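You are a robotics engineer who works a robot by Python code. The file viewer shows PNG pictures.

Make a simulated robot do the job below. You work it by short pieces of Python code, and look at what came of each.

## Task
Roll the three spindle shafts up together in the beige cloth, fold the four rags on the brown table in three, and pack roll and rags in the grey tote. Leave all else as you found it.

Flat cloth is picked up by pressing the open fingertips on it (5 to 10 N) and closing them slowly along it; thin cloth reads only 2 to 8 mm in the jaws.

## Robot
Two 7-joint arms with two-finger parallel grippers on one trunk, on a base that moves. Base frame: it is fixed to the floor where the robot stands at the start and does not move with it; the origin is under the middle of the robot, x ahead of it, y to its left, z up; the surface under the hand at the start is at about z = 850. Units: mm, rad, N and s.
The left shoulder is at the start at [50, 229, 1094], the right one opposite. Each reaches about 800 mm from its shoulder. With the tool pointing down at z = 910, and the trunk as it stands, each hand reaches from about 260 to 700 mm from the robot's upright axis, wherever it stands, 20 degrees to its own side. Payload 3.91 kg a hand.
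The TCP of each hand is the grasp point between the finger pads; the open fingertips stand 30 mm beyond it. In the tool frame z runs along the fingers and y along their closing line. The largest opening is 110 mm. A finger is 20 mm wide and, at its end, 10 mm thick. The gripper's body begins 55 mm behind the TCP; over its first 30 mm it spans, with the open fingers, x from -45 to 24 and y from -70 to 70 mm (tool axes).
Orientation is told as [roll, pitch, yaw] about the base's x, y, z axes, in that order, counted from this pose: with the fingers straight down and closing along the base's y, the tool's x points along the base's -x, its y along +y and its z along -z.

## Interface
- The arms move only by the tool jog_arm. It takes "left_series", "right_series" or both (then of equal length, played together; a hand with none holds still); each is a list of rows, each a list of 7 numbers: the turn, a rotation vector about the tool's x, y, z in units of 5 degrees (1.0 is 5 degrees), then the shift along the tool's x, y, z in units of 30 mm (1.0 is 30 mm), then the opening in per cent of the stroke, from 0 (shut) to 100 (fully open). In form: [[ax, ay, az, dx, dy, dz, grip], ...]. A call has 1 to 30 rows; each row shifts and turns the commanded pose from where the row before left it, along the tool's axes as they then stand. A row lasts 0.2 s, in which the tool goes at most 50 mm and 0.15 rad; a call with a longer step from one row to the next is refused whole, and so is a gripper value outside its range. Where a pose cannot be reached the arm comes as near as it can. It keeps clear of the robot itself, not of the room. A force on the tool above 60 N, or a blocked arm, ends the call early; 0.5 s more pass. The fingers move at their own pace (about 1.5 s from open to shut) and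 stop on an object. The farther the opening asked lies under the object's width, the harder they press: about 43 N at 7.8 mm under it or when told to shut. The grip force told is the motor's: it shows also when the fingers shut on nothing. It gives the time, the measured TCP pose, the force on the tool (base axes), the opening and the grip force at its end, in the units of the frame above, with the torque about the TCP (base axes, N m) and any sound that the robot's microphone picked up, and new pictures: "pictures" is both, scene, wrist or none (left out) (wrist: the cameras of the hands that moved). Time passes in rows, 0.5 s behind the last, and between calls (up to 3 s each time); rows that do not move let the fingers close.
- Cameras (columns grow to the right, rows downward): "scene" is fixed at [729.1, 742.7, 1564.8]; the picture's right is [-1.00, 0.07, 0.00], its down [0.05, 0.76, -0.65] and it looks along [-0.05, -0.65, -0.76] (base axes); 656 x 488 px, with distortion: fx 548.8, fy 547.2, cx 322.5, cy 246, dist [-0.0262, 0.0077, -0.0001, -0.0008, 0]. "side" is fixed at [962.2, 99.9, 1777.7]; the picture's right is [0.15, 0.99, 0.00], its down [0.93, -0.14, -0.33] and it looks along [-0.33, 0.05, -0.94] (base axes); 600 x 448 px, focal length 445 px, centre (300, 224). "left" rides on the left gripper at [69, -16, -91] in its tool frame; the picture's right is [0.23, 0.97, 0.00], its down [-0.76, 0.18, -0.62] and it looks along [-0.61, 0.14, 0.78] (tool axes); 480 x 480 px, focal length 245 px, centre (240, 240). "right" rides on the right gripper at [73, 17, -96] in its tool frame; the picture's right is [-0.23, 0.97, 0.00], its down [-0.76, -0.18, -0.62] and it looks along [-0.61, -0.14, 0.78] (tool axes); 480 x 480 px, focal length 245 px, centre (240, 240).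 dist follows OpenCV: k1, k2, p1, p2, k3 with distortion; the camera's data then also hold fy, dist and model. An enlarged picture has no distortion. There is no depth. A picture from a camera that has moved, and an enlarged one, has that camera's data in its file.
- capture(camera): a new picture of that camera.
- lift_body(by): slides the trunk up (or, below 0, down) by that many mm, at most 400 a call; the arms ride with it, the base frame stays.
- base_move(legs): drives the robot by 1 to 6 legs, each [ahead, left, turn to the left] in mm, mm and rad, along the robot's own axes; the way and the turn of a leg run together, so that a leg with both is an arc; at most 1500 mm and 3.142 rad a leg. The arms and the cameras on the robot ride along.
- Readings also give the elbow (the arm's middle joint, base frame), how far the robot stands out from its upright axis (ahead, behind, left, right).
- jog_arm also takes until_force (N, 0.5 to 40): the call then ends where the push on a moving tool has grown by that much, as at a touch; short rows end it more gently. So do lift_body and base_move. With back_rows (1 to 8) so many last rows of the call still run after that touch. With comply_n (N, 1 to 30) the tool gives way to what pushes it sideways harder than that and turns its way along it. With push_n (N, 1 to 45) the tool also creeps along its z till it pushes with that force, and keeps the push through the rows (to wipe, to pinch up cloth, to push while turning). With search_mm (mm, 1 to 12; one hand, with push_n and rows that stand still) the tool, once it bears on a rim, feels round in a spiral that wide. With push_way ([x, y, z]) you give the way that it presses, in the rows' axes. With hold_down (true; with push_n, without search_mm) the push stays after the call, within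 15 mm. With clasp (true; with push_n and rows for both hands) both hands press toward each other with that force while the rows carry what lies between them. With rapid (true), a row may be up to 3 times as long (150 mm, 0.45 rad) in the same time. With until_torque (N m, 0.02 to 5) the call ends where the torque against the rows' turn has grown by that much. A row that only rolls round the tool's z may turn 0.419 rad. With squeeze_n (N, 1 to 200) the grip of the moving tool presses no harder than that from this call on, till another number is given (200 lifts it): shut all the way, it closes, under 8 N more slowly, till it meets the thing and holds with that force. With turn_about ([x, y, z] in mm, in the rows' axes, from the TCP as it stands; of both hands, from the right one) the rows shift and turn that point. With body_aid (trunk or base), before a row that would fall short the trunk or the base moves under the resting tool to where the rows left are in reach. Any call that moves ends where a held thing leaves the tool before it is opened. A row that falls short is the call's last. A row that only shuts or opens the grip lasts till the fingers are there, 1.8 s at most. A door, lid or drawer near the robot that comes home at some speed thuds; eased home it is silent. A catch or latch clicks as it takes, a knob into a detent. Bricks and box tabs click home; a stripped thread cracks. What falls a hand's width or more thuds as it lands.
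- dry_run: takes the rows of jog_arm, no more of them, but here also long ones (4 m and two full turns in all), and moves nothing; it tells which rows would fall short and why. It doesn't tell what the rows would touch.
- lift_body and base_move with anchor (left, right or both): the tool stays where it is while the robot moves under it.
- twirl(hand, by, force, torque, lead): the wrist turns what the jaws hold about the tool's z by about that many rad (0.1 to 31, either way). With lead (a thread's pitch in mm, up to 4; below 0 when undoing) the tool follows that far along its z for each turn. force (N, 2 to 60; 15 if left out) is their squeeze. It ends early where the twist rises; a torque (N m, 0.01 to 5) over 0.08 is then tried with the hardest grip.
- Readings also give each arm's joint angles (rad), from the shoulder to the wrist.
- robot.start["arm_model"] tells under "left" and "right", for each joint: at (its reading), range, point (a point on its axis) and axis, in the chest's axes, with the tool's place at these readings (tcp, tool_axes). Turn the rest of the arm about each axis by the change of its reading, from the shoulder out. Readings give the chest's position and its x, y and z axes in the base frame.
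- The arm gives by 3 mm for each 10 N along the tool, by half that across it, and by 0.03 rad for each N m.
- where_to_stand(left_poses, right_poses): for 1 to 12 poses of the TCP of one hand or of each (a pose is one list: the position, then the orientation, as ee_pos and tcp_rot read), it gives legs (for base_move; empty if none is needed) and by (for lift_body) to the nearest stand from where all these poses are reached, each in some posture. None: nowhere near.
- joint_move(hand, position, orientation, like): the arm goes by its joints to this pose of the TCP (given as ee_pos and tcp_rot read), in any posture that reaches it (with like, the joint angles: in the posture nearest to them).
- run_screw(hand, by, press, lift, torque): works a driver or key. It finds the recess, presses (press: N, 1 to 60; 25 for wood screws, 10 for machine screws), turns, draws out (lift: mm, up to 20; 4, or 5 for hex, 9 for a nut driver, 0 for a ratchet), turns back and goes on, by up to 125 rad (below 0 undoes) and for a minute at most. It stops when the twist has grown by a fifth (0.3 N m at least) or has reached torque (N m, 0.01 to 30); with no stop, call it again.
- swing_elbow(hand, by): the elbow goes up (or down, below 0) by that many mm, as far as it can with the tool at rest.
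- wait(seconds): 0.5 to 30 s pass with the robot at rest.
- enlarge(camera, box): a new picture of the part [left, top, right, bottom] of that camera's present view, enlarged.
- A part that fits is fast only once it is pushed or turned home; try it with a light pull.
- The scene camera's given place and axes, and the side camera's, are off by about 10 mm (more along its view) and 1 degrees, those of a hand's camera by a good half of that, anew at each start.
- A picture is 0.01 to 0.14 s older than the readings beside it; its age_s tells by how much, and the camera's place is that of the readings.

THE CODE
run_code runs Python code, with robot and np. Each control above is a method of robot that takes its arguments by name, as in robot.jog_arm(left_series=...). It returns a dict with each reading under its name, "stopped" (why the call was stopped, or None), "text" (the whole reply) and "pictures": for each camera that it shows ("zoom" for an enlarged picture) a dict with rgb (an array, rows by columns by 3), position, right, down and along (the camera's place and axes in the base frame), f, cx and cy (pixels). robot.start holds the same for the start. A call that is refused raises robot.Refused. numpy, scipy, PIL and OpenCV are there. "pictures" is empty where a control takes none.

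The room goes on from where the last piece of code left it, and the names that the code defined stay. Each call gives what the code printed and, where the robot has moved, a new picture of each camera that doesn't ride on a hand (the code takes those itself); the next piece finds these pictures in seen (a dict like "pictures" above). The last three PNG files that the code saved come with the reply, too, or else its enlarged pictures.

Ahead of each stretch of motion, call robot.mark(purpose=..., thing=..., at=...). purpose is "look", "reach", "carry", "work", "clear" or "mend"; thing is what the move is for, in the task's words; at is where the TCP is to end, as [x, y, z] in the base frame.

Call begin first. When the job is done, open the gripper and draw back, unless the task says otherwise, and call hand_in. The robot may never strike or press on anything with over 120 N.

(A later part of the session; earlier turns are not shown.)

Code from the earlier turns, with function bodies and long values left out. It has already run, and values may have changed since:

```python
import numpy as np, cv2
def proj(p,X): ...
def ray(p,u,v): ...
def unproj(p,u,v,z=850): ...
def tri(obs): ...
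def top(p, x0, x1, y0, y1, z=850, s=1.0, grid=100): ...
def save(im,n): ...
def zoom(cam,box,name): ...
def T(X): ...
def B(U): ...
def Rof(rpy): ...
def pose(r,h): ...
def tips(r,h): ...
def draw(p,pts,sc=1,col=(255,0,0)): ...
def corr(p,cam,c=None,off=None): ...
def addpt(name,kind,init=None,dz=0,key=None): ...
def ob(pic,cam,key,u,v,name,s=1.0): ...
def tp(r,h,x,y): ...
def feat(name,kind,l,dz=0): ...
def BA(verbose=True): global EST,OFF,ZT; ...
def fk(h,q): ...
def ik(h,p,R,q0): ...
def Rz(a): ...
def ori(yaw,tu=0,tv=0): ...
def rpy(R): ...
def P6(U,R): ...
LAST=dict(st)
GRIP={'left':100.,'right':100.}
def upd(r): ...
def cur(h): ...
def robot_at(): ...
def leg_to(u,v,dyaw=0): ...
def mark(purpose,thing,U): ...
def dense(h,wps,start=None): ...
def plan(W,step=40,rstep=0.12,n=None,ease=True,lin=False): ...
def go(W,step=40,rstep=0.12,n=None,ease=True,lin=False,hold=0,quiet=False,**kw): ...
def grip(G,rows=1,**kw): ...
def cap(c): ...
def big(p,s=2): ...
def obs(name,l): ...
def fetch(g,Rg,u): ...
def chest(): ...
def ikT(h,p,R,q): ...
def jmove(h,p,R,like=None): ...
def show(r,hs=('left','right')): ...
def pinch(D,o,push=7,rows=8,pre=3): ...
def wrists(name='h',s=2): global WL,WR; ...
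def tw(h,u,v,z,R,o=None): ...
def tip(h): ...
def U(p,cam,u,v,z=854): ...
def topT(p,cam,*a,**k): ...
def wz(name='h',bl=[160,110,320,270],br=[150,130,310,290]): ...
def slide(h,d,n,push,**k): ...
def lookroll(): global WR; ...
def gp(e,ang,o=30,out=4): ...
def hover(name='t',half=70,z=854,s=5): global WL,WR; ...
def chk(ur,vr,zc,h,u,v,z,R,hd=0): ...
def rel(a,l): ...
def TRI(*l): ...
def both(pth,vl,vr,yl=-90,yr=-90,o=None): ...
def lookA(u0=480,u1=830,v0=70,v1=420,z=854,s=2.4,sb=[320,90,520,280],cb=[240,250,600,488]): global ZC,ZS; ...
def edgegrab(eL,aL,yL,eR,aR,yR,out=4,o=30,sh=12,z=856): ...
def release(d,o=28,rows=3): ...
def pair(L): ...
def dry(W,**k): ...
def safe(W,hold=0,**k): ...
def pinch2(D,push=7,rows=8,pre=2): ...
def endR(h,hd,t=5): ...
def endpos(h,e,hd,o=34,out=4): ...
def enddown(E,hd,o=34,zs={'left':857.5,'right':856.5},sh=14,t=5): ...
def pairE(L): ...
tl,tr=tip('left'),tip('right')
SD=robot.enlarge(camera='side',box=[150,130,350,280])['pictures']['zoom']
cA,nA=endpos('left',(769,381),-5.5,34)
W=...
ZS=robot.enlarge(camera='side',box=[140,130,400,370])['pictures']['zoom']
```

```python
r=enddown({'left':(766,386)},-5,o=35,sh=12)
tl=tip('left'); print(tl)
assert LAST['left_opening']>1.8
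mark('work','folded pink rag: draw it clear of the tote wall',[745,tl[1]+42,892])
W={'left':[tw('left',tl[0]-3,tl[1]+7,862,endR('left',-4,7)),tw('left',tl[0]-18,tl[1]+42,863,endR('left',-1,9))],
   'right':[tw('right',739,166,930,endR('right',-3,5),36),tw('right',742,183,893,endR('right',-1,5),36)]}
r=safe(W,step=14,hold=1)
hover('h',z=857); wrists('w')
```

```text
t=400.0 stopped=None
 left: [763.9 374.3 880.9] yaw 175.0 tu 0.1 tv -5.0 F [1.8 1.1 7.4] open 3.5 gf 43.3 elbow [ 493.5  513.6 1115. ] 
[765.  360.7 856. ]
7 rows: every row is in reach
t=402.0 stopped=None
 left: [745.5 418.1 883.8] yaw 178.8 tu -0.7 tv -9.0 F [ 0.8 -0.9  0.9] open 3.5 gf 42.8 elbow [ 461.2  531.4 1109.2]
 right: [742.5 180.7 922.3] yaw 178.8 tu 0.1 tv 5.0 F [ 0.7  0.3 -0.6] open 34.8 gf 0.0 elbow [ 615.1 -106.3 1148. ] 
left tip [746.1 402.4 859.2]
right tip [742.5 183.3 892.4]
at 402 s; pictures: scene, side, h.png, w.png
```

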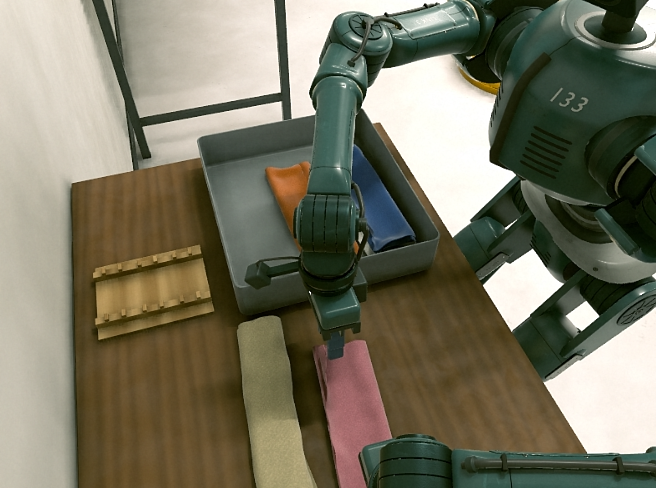

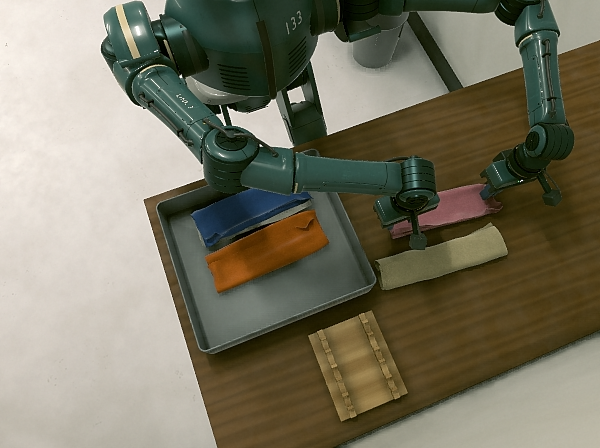

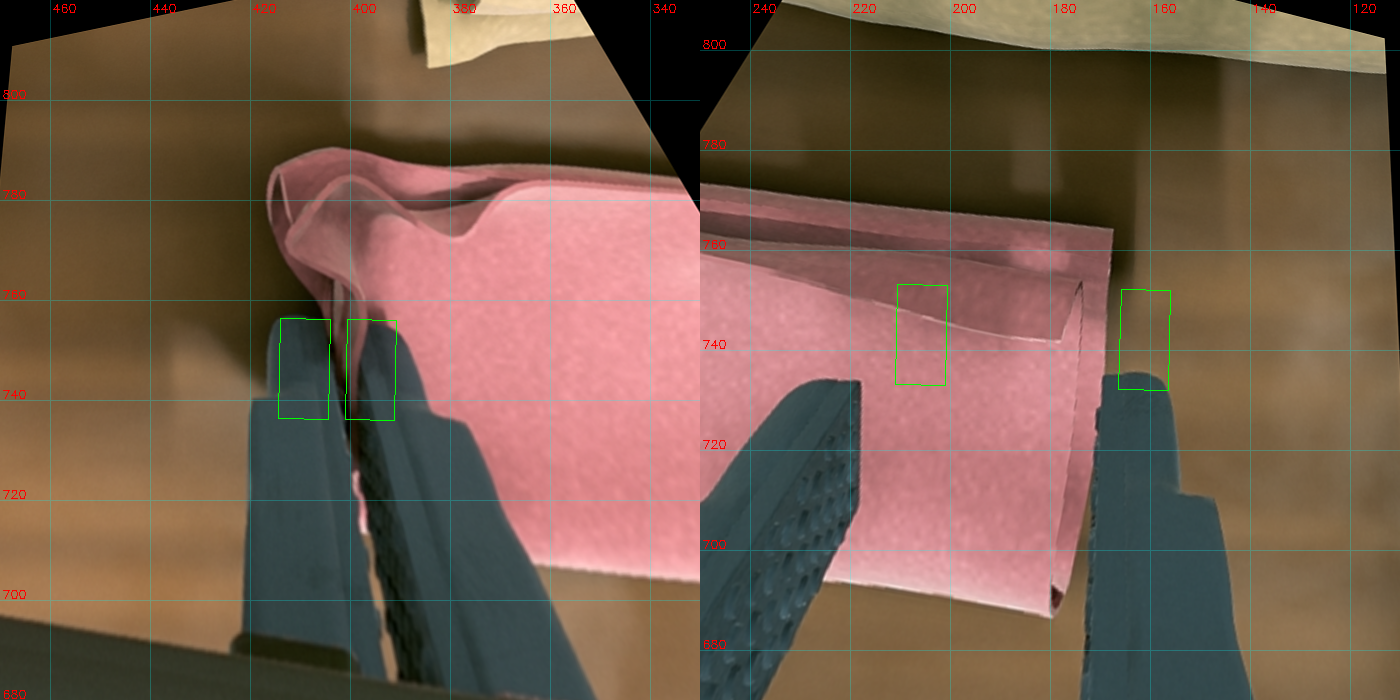

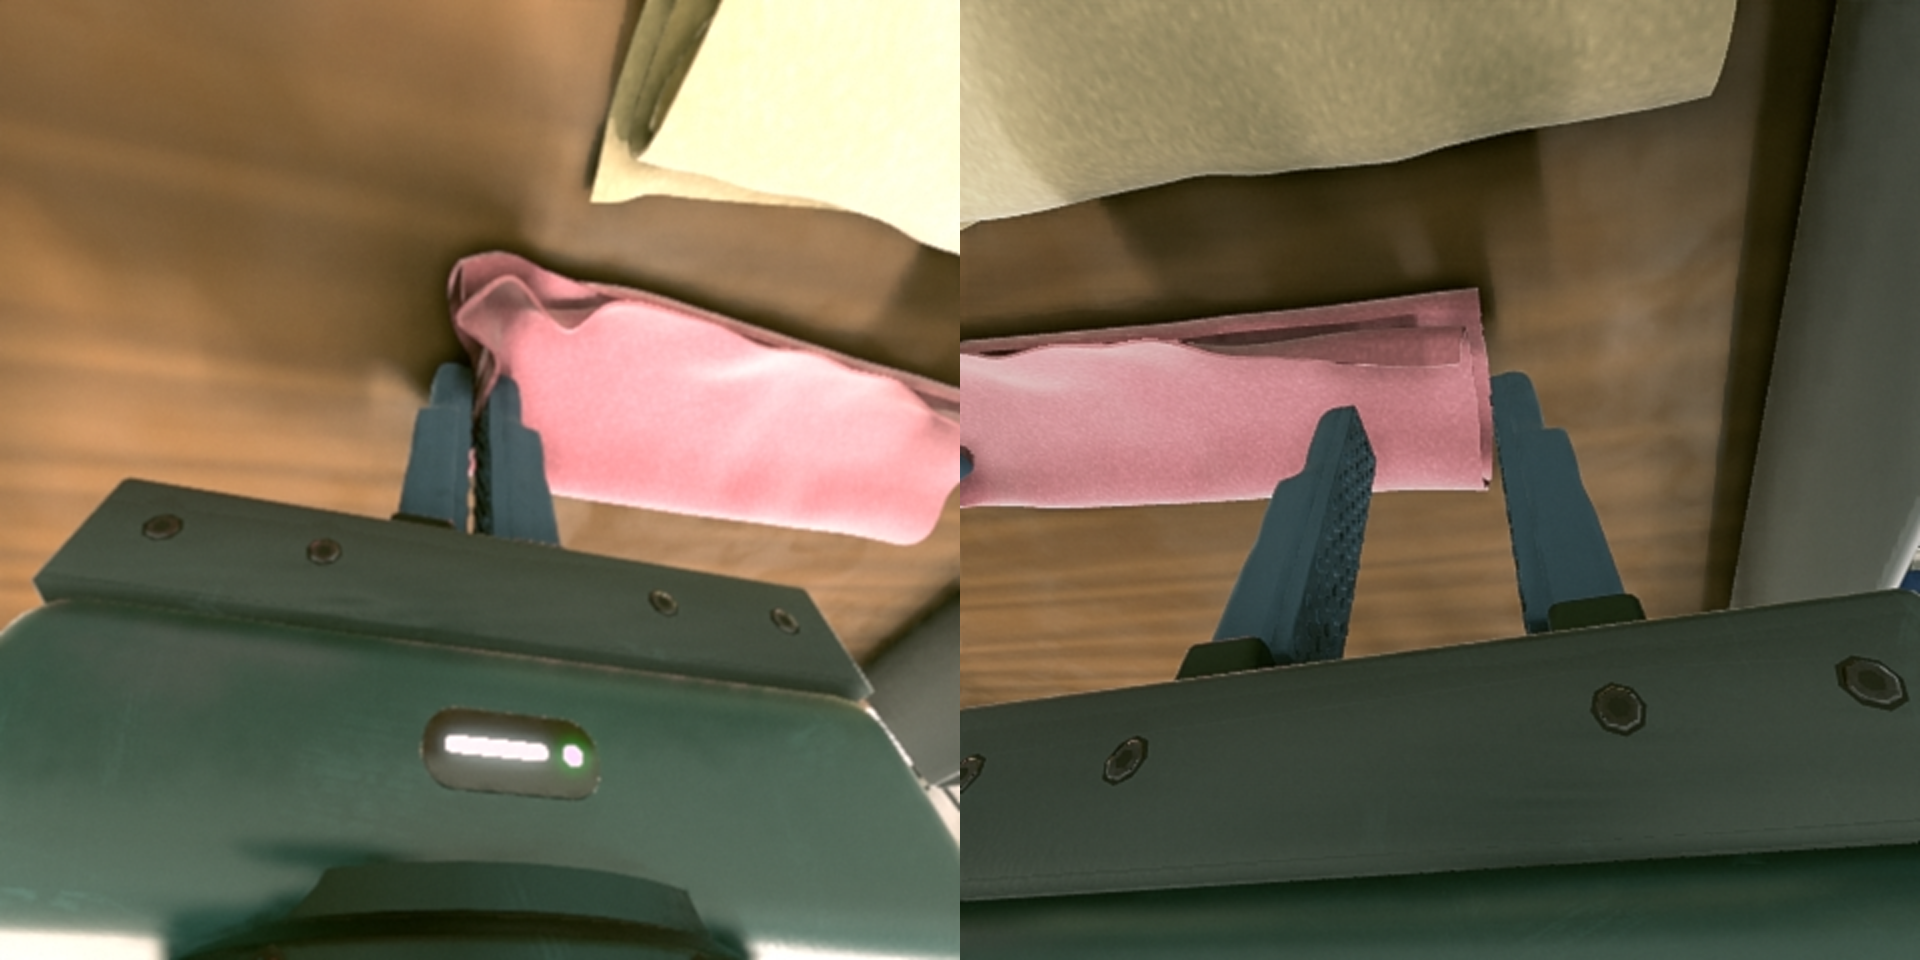

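```python
r=enddown({'right':(724,172)},-5.5,o=36,sh=16)
tl,tr=tip('left'),tip('right'); print(tl,tr); sp=np.linalg.norm(tl[:2]-tr[:2]); print(sp)
assert LAST['right_opening']>1.8
mark('carry','folded pink rag to the tote',[692,-97,915])
c=(tl+tr)/2
W=pairE([(c[0],c[1],882,-5,sp-1,7),(c[0]-4,c[1]-5,930,-4,sp-2,8)])
r=safe(W,step=16,hold=1)
wrists()
SD=robot.enlarge(camera='side',box=[360,130,540,270])['pictures']['zoom']; save(big(SD,2),'a')
```

```text
t=406.2 stopped=None
 right: [727.2 198.9 883.9] yaw 174.7 tu 0.9 tv 5.2 F [ 0.2 -2.1  7.6] open 7.0 gf 17.6 elbow [ 611.3  -90.  1128.9] 
[745.5 401.6 860. ] [727.7 201.6 854. ]
200.85865847715598
8 rows: every row is in reach
t=408.3 stopped=None
 left: [738.9 411.5 955.8] yaw 175.8 tu -0.4 tv -8.3 F [ 0.5 -1.4  0.1] open 3.5 gf 42.8 elbow [ 455.8  533.5 1129.1]
 right: [724.5 194.4 955.9] yaw 175.8 tu 0.4 tv 7.6 F [ 0.7  1.3 -0.2] open 4.1 gf 42.8 elbow [ 612.3 -108.7 1166.9]
at 408 s; pictures: scene, side, h.png, a.png
```

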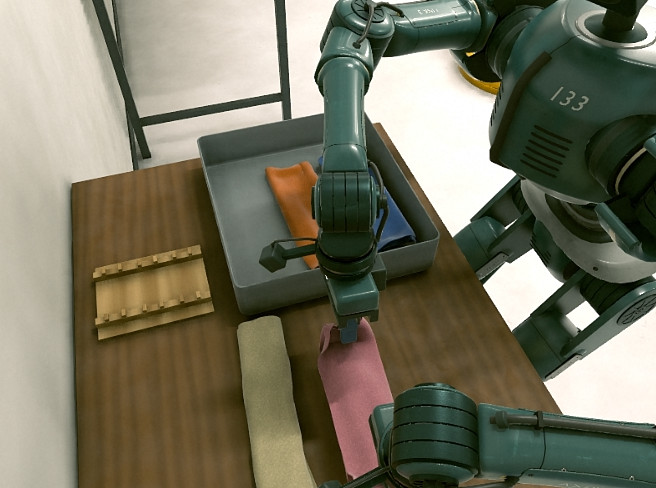

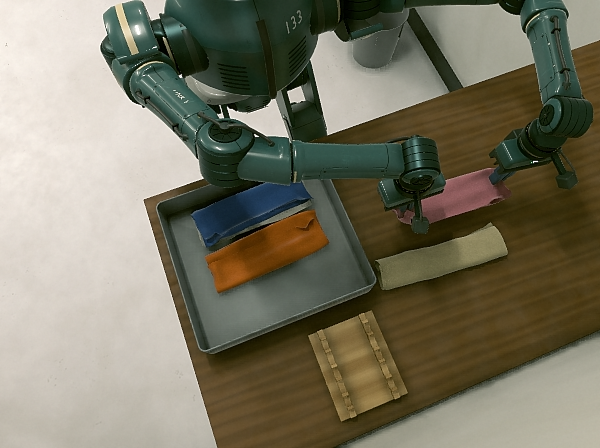

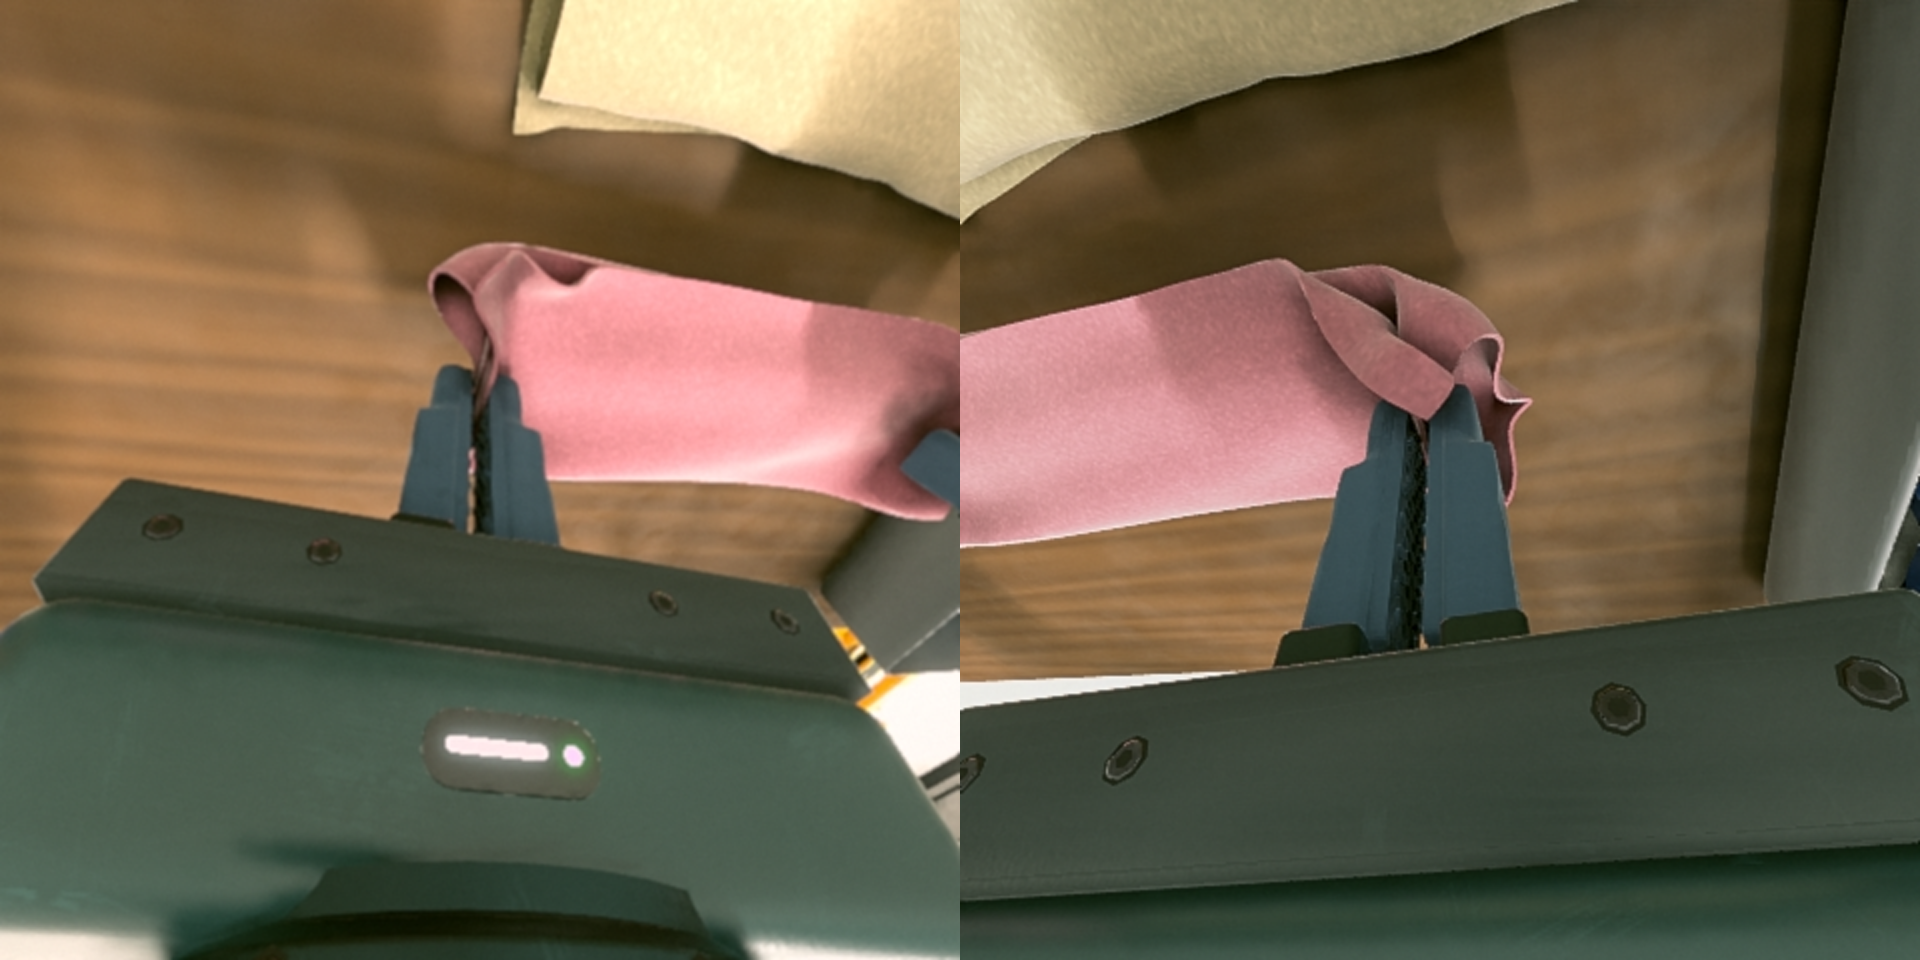

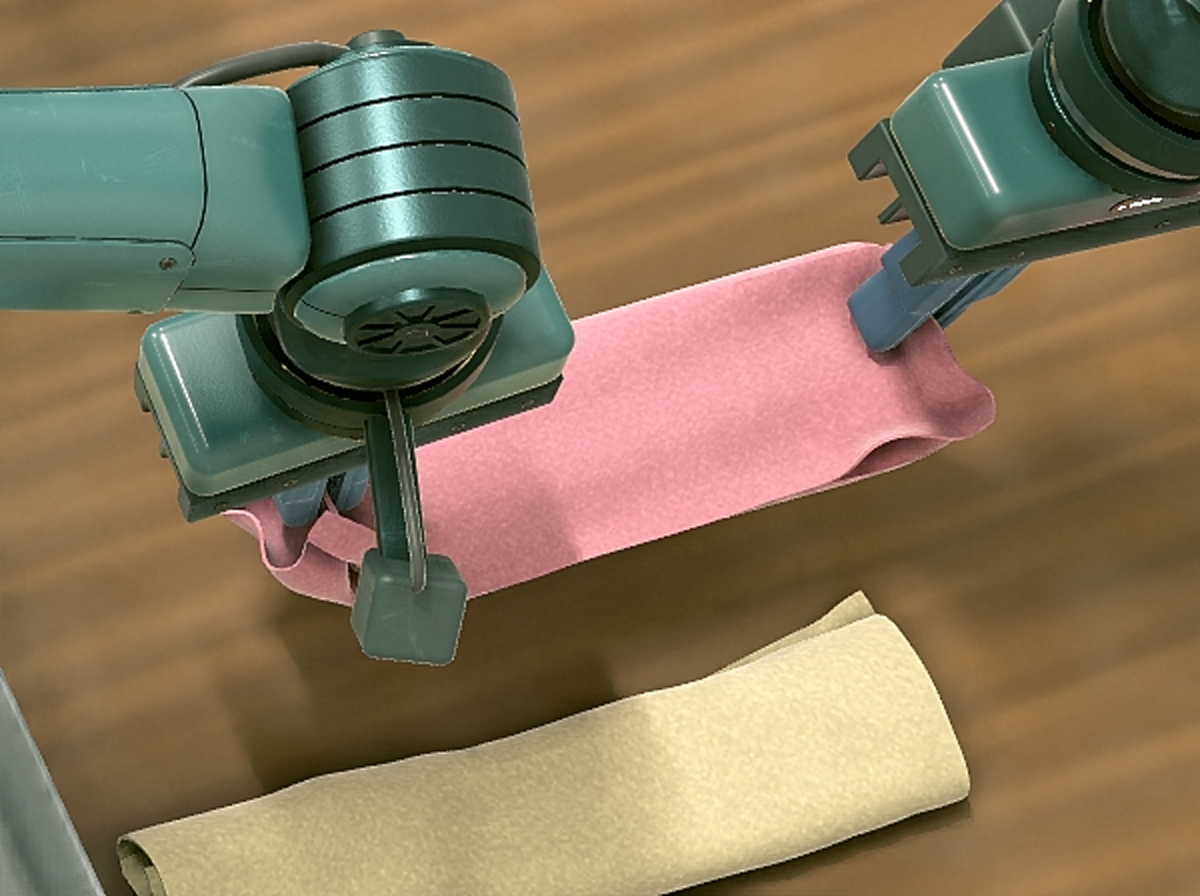

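```python
W=pairE([(722,240,988,-2,197,8),(708,90,1002,1,195,8),(699,-60,992,3,195,7),(697,-94,945,3,195,6),(697,-95,905,3,195,5),(691,-95,879,3,196,3)])
for w in W['left'][-2:]: w[0][2]+=1.5
r=safe(W,step=30,hold=0)
tl,tr=tip('left'),tip('right'); print(tl,tr)
assert r['stopped'] is None
mark('clear','pink rag: let go in the tote',[691,-95,910])
W={'left':[tw('left',tl[0],tl[1]+10,880,endR('left',3,0),28)],'right':[tw('right',tr[0],tr[1]-10,876.5,endR('right',3,0),28)]}
r=go(W,n=3,ease=False,hold=1)
wrists('w')
SD=robot.enlarge(camera='side',box=[170,160,370,310])['pictures']['zoom']; save(big(SD,2),'a')
```

```text
21 rows: every row is in reach
t=413.1 stopped=None
 left: [685.6  15.1 905.2] yaw -176.9 tu 0.3 tv -3.1 F [ 0.9 -2.2  0.3] open 3.5 gf 43.2 elbow [ 622.9  311.7 1159.9]
 right: [ 698.6 -194.   908.6] yaw -176.8 tu -0.0 tv 2.9 F [ 0.7  1.9 -0.1] open 4.1 gf 43.0 elbow [ 520.2 -442.3 1138.8] 
[686.7   2.5 880.2] [ 698.6 -192.5  878.6]
t=414.2 stopped=None
 left: [686.6  23.8 905.5] yaw -177.0 tu -0.3 tv 0.2 F [ 0.6 -0.5  0.1] open 28.1 gf 0.0 elbow [ 623.2  308.8 1163. ]
 right: [ 698.8 -202.6  905.7] yaw -176.9 tu -0.0 tv 0.1 F [ 1.   0.3 -0.5] open 28.1 gf 0.2 elbow [ 521.6 -441.7 1140. ]
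at 414 s; pictures: scene, side, w.png, a.png
```

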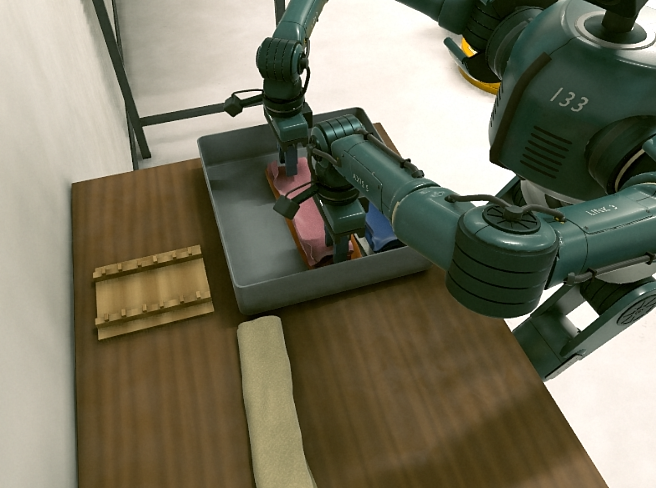

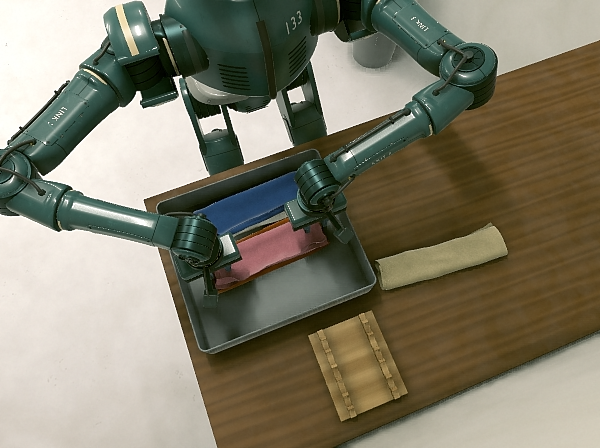

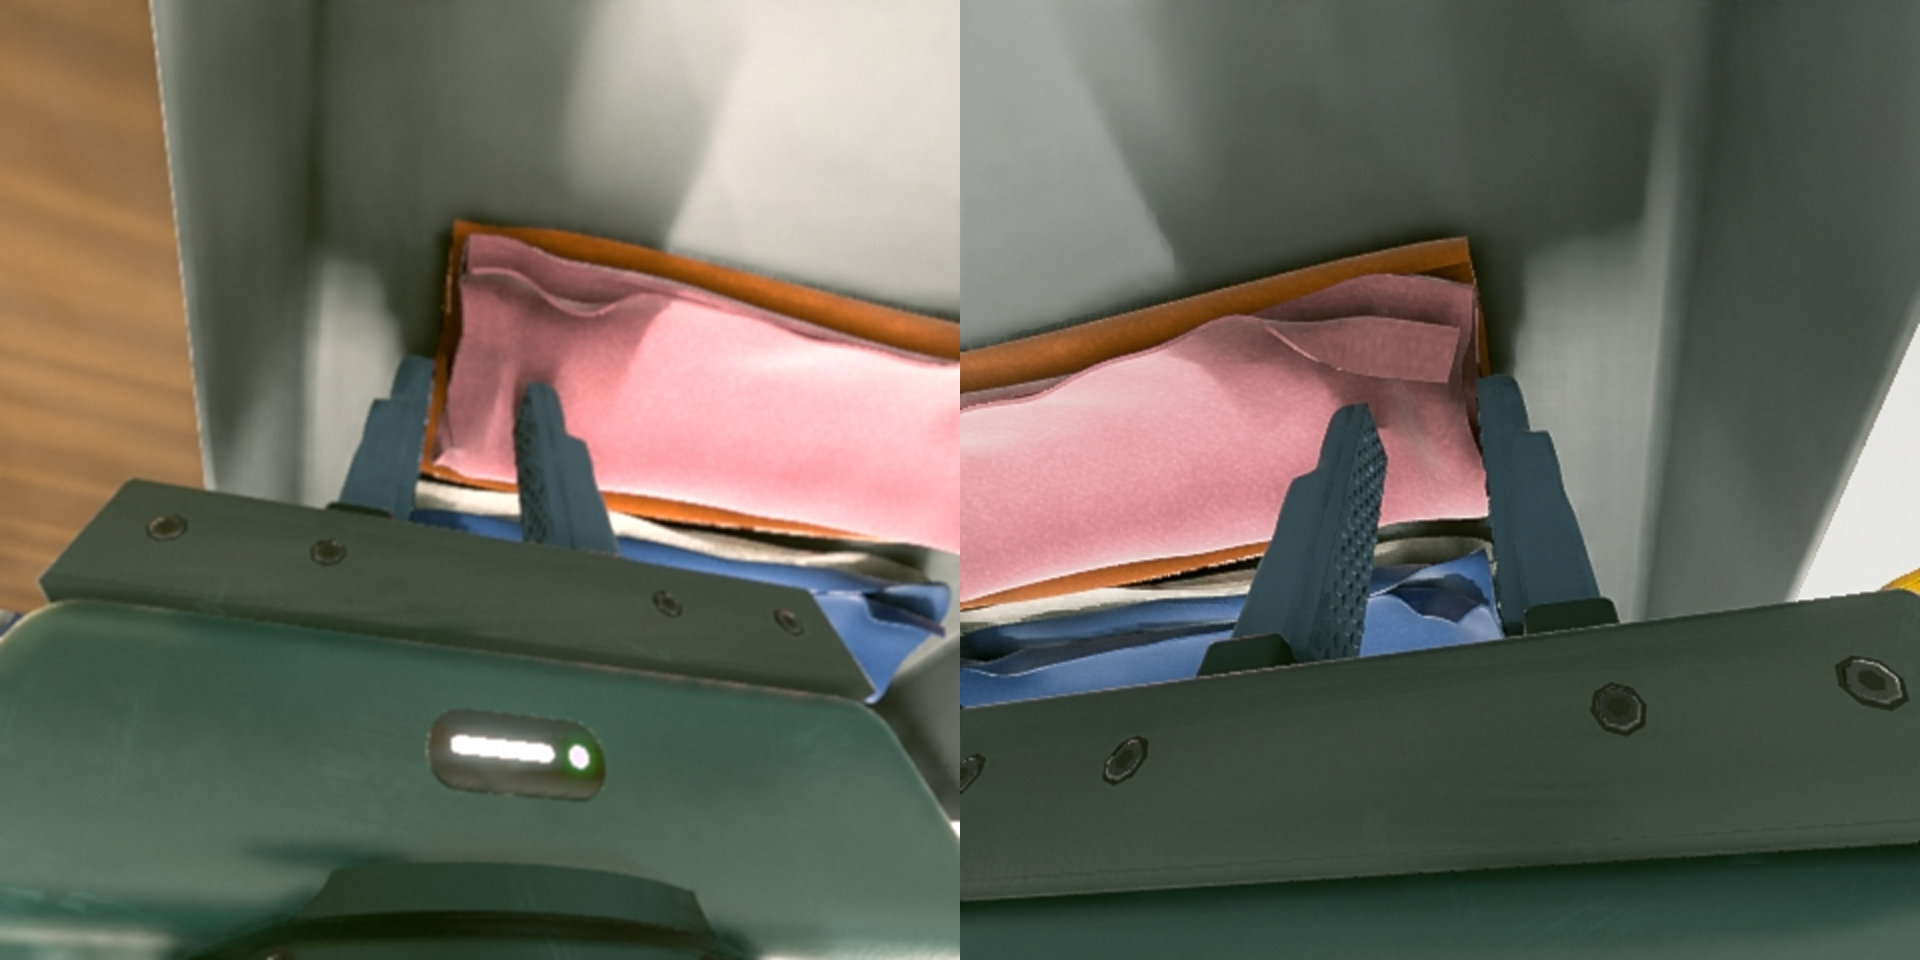

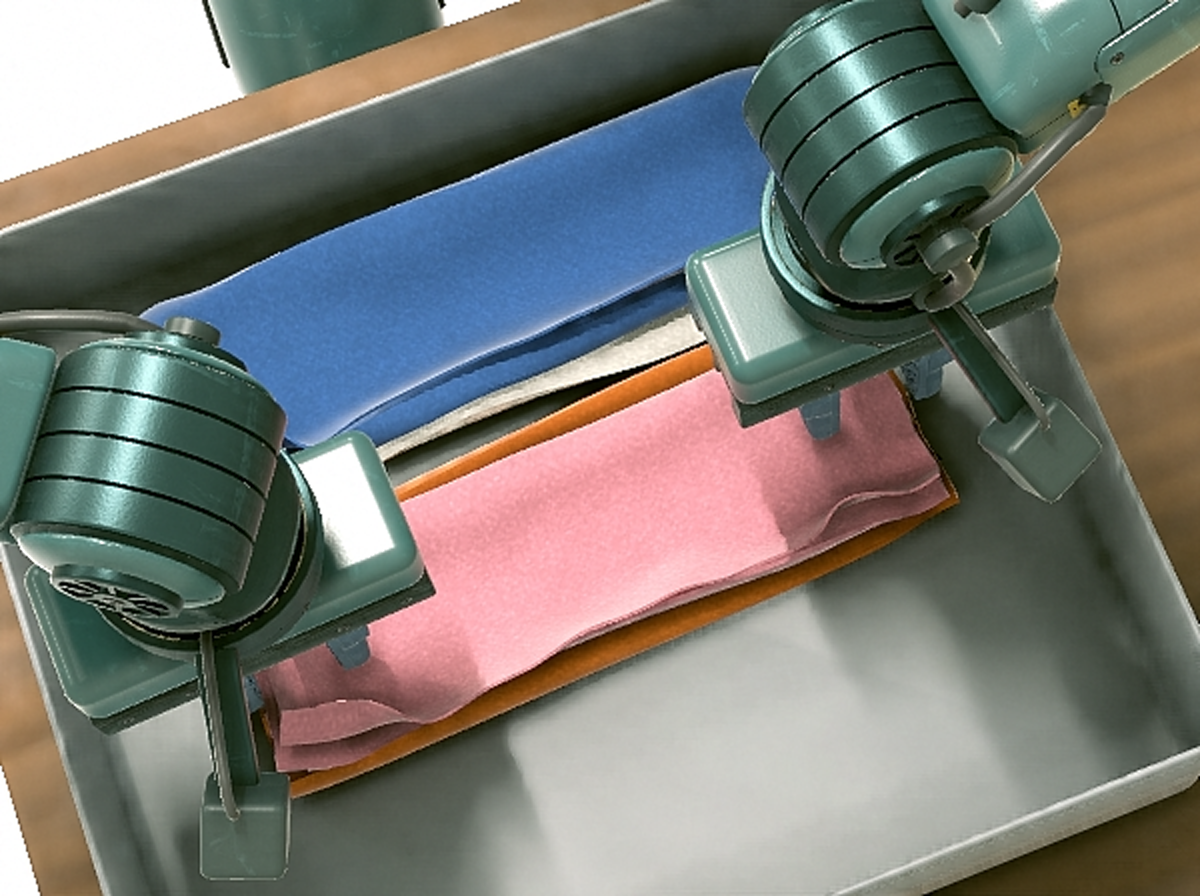

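```python
ZS=robot.enlarge(camera='side',box=[360,190,530,310])['pictures']['zoom']
save(topT(ZS,'side',770,910,80,420,z=866,s=4,grid=20),'t')
W={'left':[tw('left',700,18,881,endR('left',3,0),28),tw('left',722,20,883,endR('left',3,0),28),tw('left',734,20,905,endR('left',3,0),28)],
   'right':[tw('right',712,-207,877.5,endR('right',3,0),28),tw('right',734,-209,879.5,endR('right',3,0),28),tw('right',742,-209,902,endR('right',3,0),28)]}
r=safe(W,step=14,quiet=True) if False else go(W,step=14,quiet=True)
mark('reach','roll of shafts',[841,242,940])
W={'left':[tw('left',745,25,962,ori(-170),36),tw('left',800,140,972,ori(-130),70),tw('left',838,232,945,ori(-99),86),tw('left',841,240,912,ori(-95.5),86)],
   'right':[tw('right',735,-209,960,endR('right',3,0),36),tw('right',680,-260,1000,ori(-165),60),tw('right',620,-320,1015,ori(-155),80),tw('right',600,-340,1015,ori(-150),80)]}
r=safe(W,step=34,rstep=0.14,hold=1)
hover('h',z=864,half=90,s=4); wrists('w')
```

```text
15 rows: every row is in reach
t=419.4 stopped=None
 left: [838.4 251.5 936.9] yaw -95.3 tu 0.1 tv -0.0 F [ 0.8 -0.3  0.3] open 86.4 gf 0.0 elbow [ 584.9  409.1 1165.1]
 right: [ 600.  -339.3 1046.2] yaw -150.2 tu 0.0 tv -0.0 F [ 0.8  0.  -0.1] open 80.2 gf 0.0 elbow [ 376.4 -509.5 1129.1] 
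left tip [839.5 240.5 911.9]
right tip [ 600.  -339.3 1016.2]
at 419 s; pictures: scene, side, t.png, h.png, w.png
```

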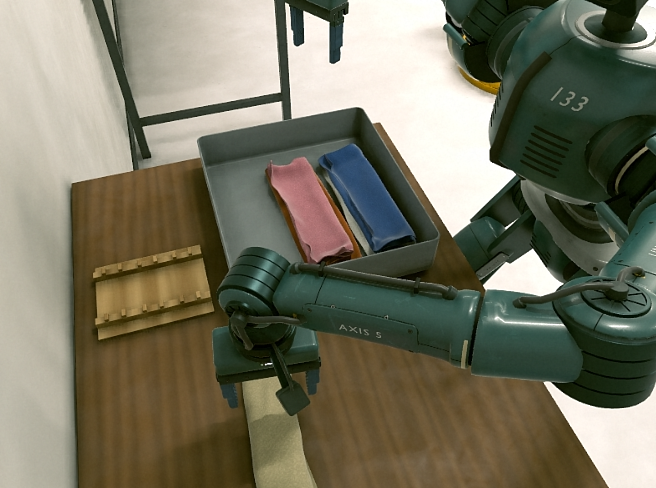

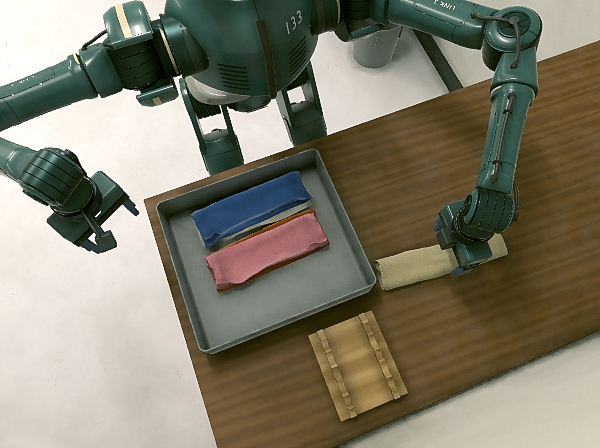

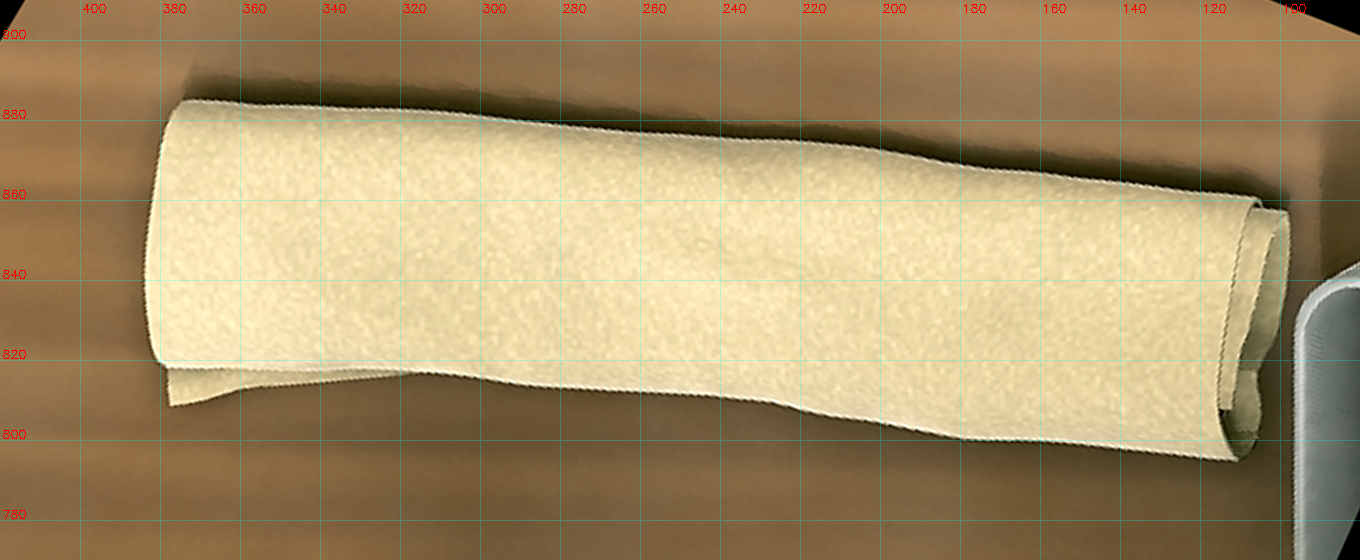

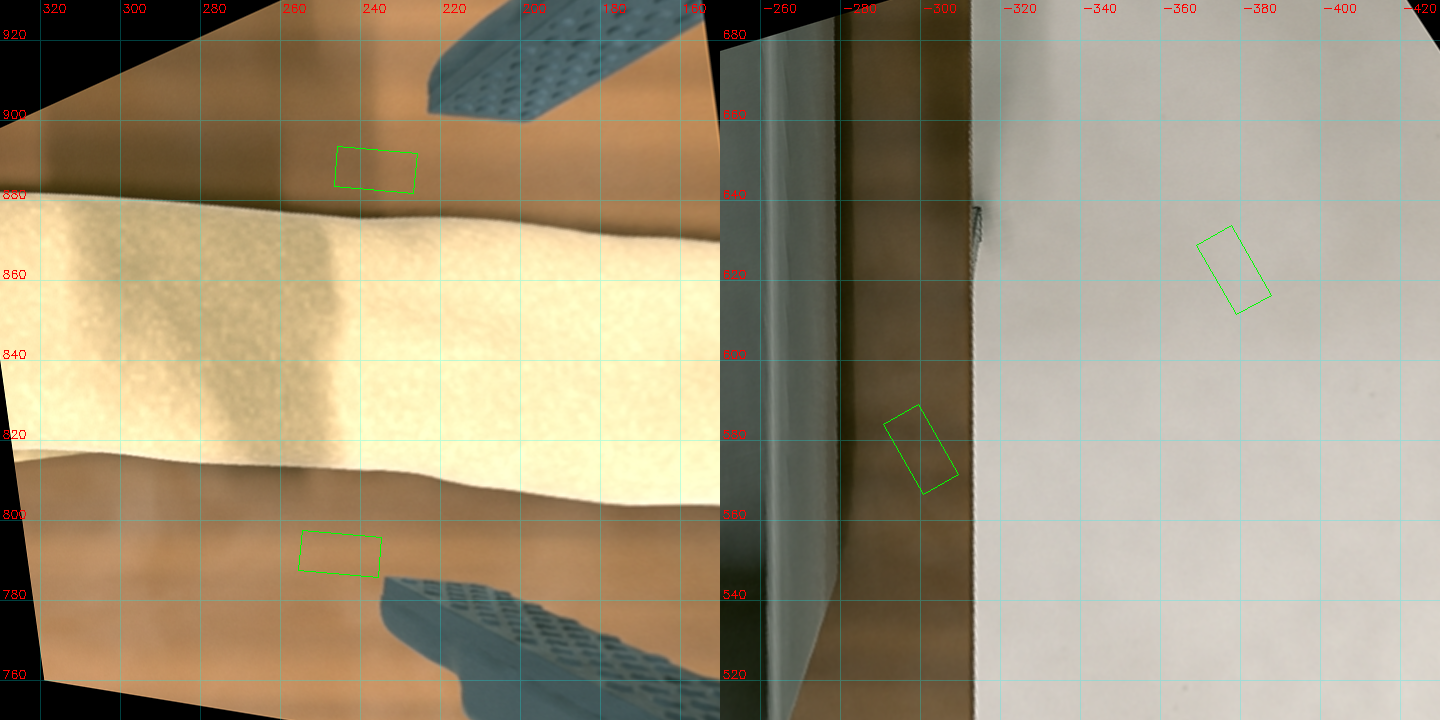

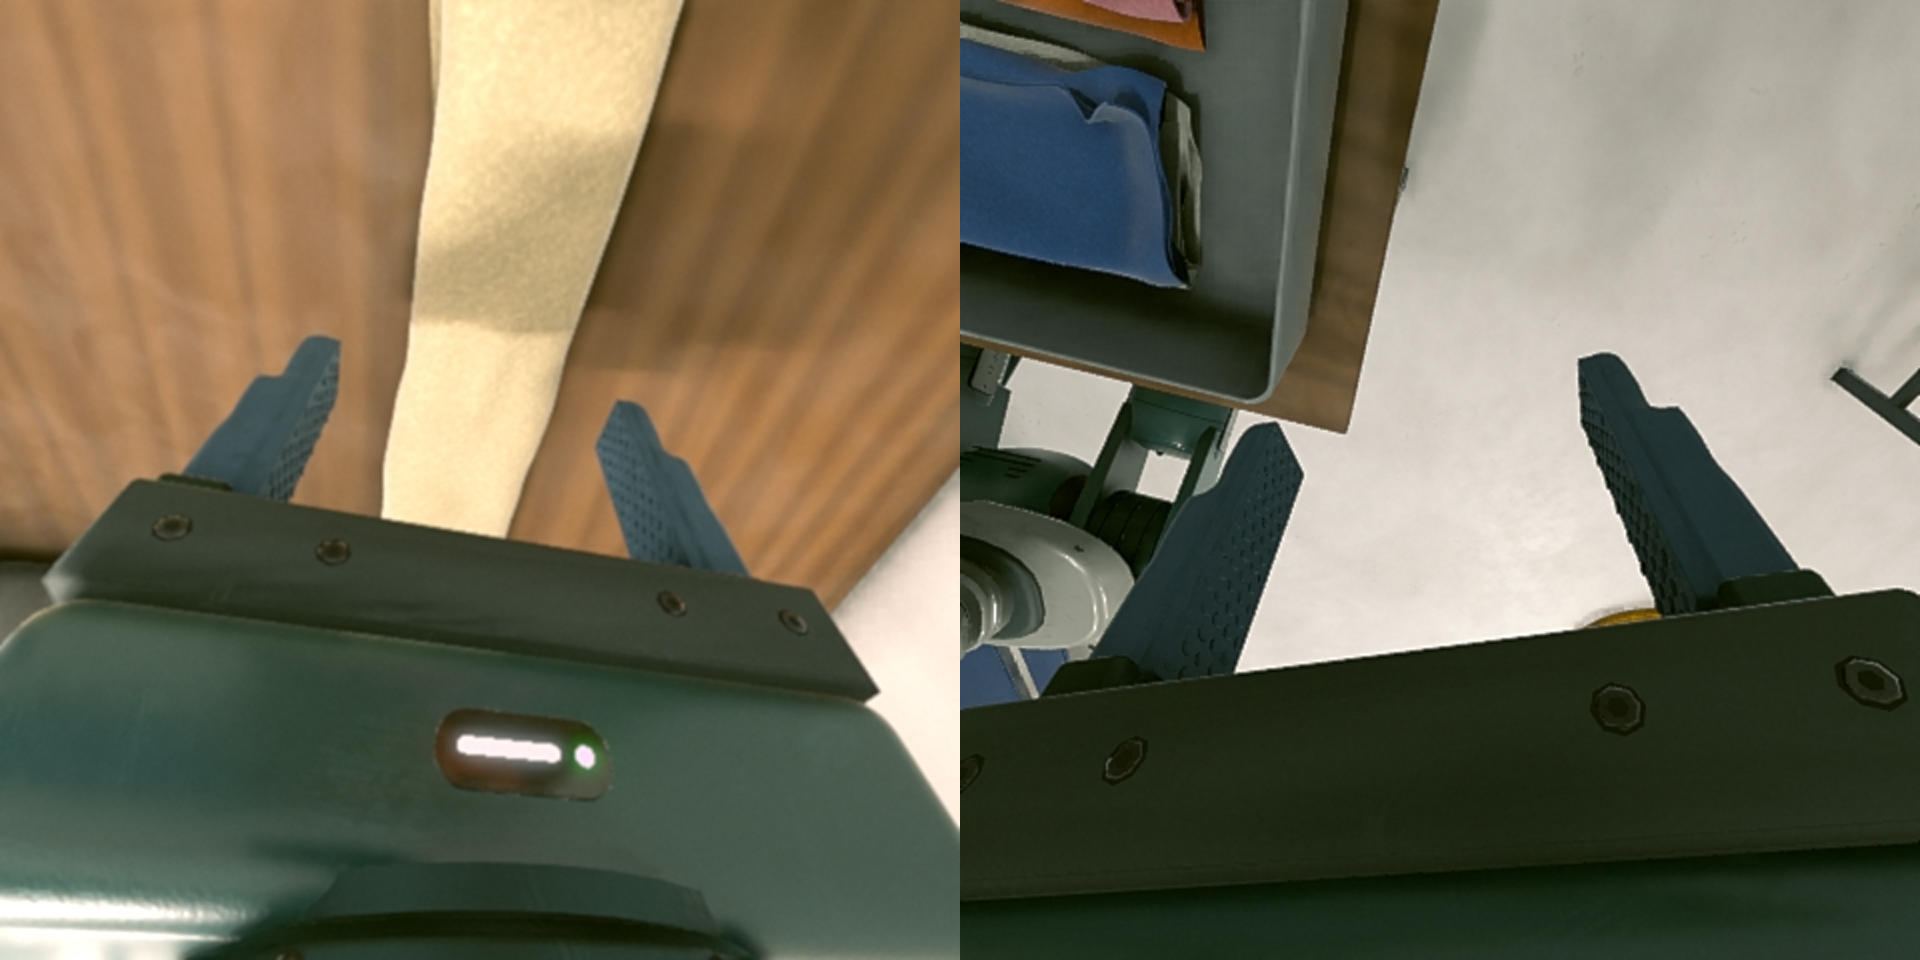

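```python
Rr=ori(-95.5)
go({'left':[tw('left',844,241,885,Rr,84),tw('left',844,241,863,Rr,82)]},step=16,quiet=True)
r=go({'left':[tw('left',844,241,852,Rr,82)]},n=4,ease=False,until_force=2.5); print(tip('left'))
z0=tip('left')[2]
g=GRIP['left']
rows=[[0,0,0,0,0,-1.0/30 if k==0 else 0,float(g+(48/1.1-g)*(k+1)/7)] for k in range(7)]+[[0,0,0,0,0,0,25/1.1]]*3
r=upd(robot.jog_arm(left_series=rows)); GRIP['left']=25/1.1; show(r,['left']); print(tip('left'))
wrists('w')
SD=robot.enlarge(camera='scene',box=[190,300,380,488])['pictures']['zoom']; save(big(SD,2),'a')
```

```text
t=422.5 stopped=stopped in row 4 (left hand): the force on the tool changed by as much as was asked; the commanded pose now lies on the row's line, as far along as the tool got
 left: [843.1 252.  879.8] yaw -95.8 tu 0.0 tv 0.2 F [0.7 0.  0.6] open 83.4 gf 0.0 elbow [ 593.   403.1 1139.9] 
[844.1 241.1 854.8]
t=425.8 stopped=None
 left: [843.1 252.3 880.3] yaw -95.7 tu 0.1 tv 0.1 F [ 0.9 -0.7  0.3] open 53.7 gf 41.1 elbow [ 593.   403.1 1139.9] 
[844.2 241.3 855.3]
at 426 s; pictures: scene, side, w.png, a.png
```

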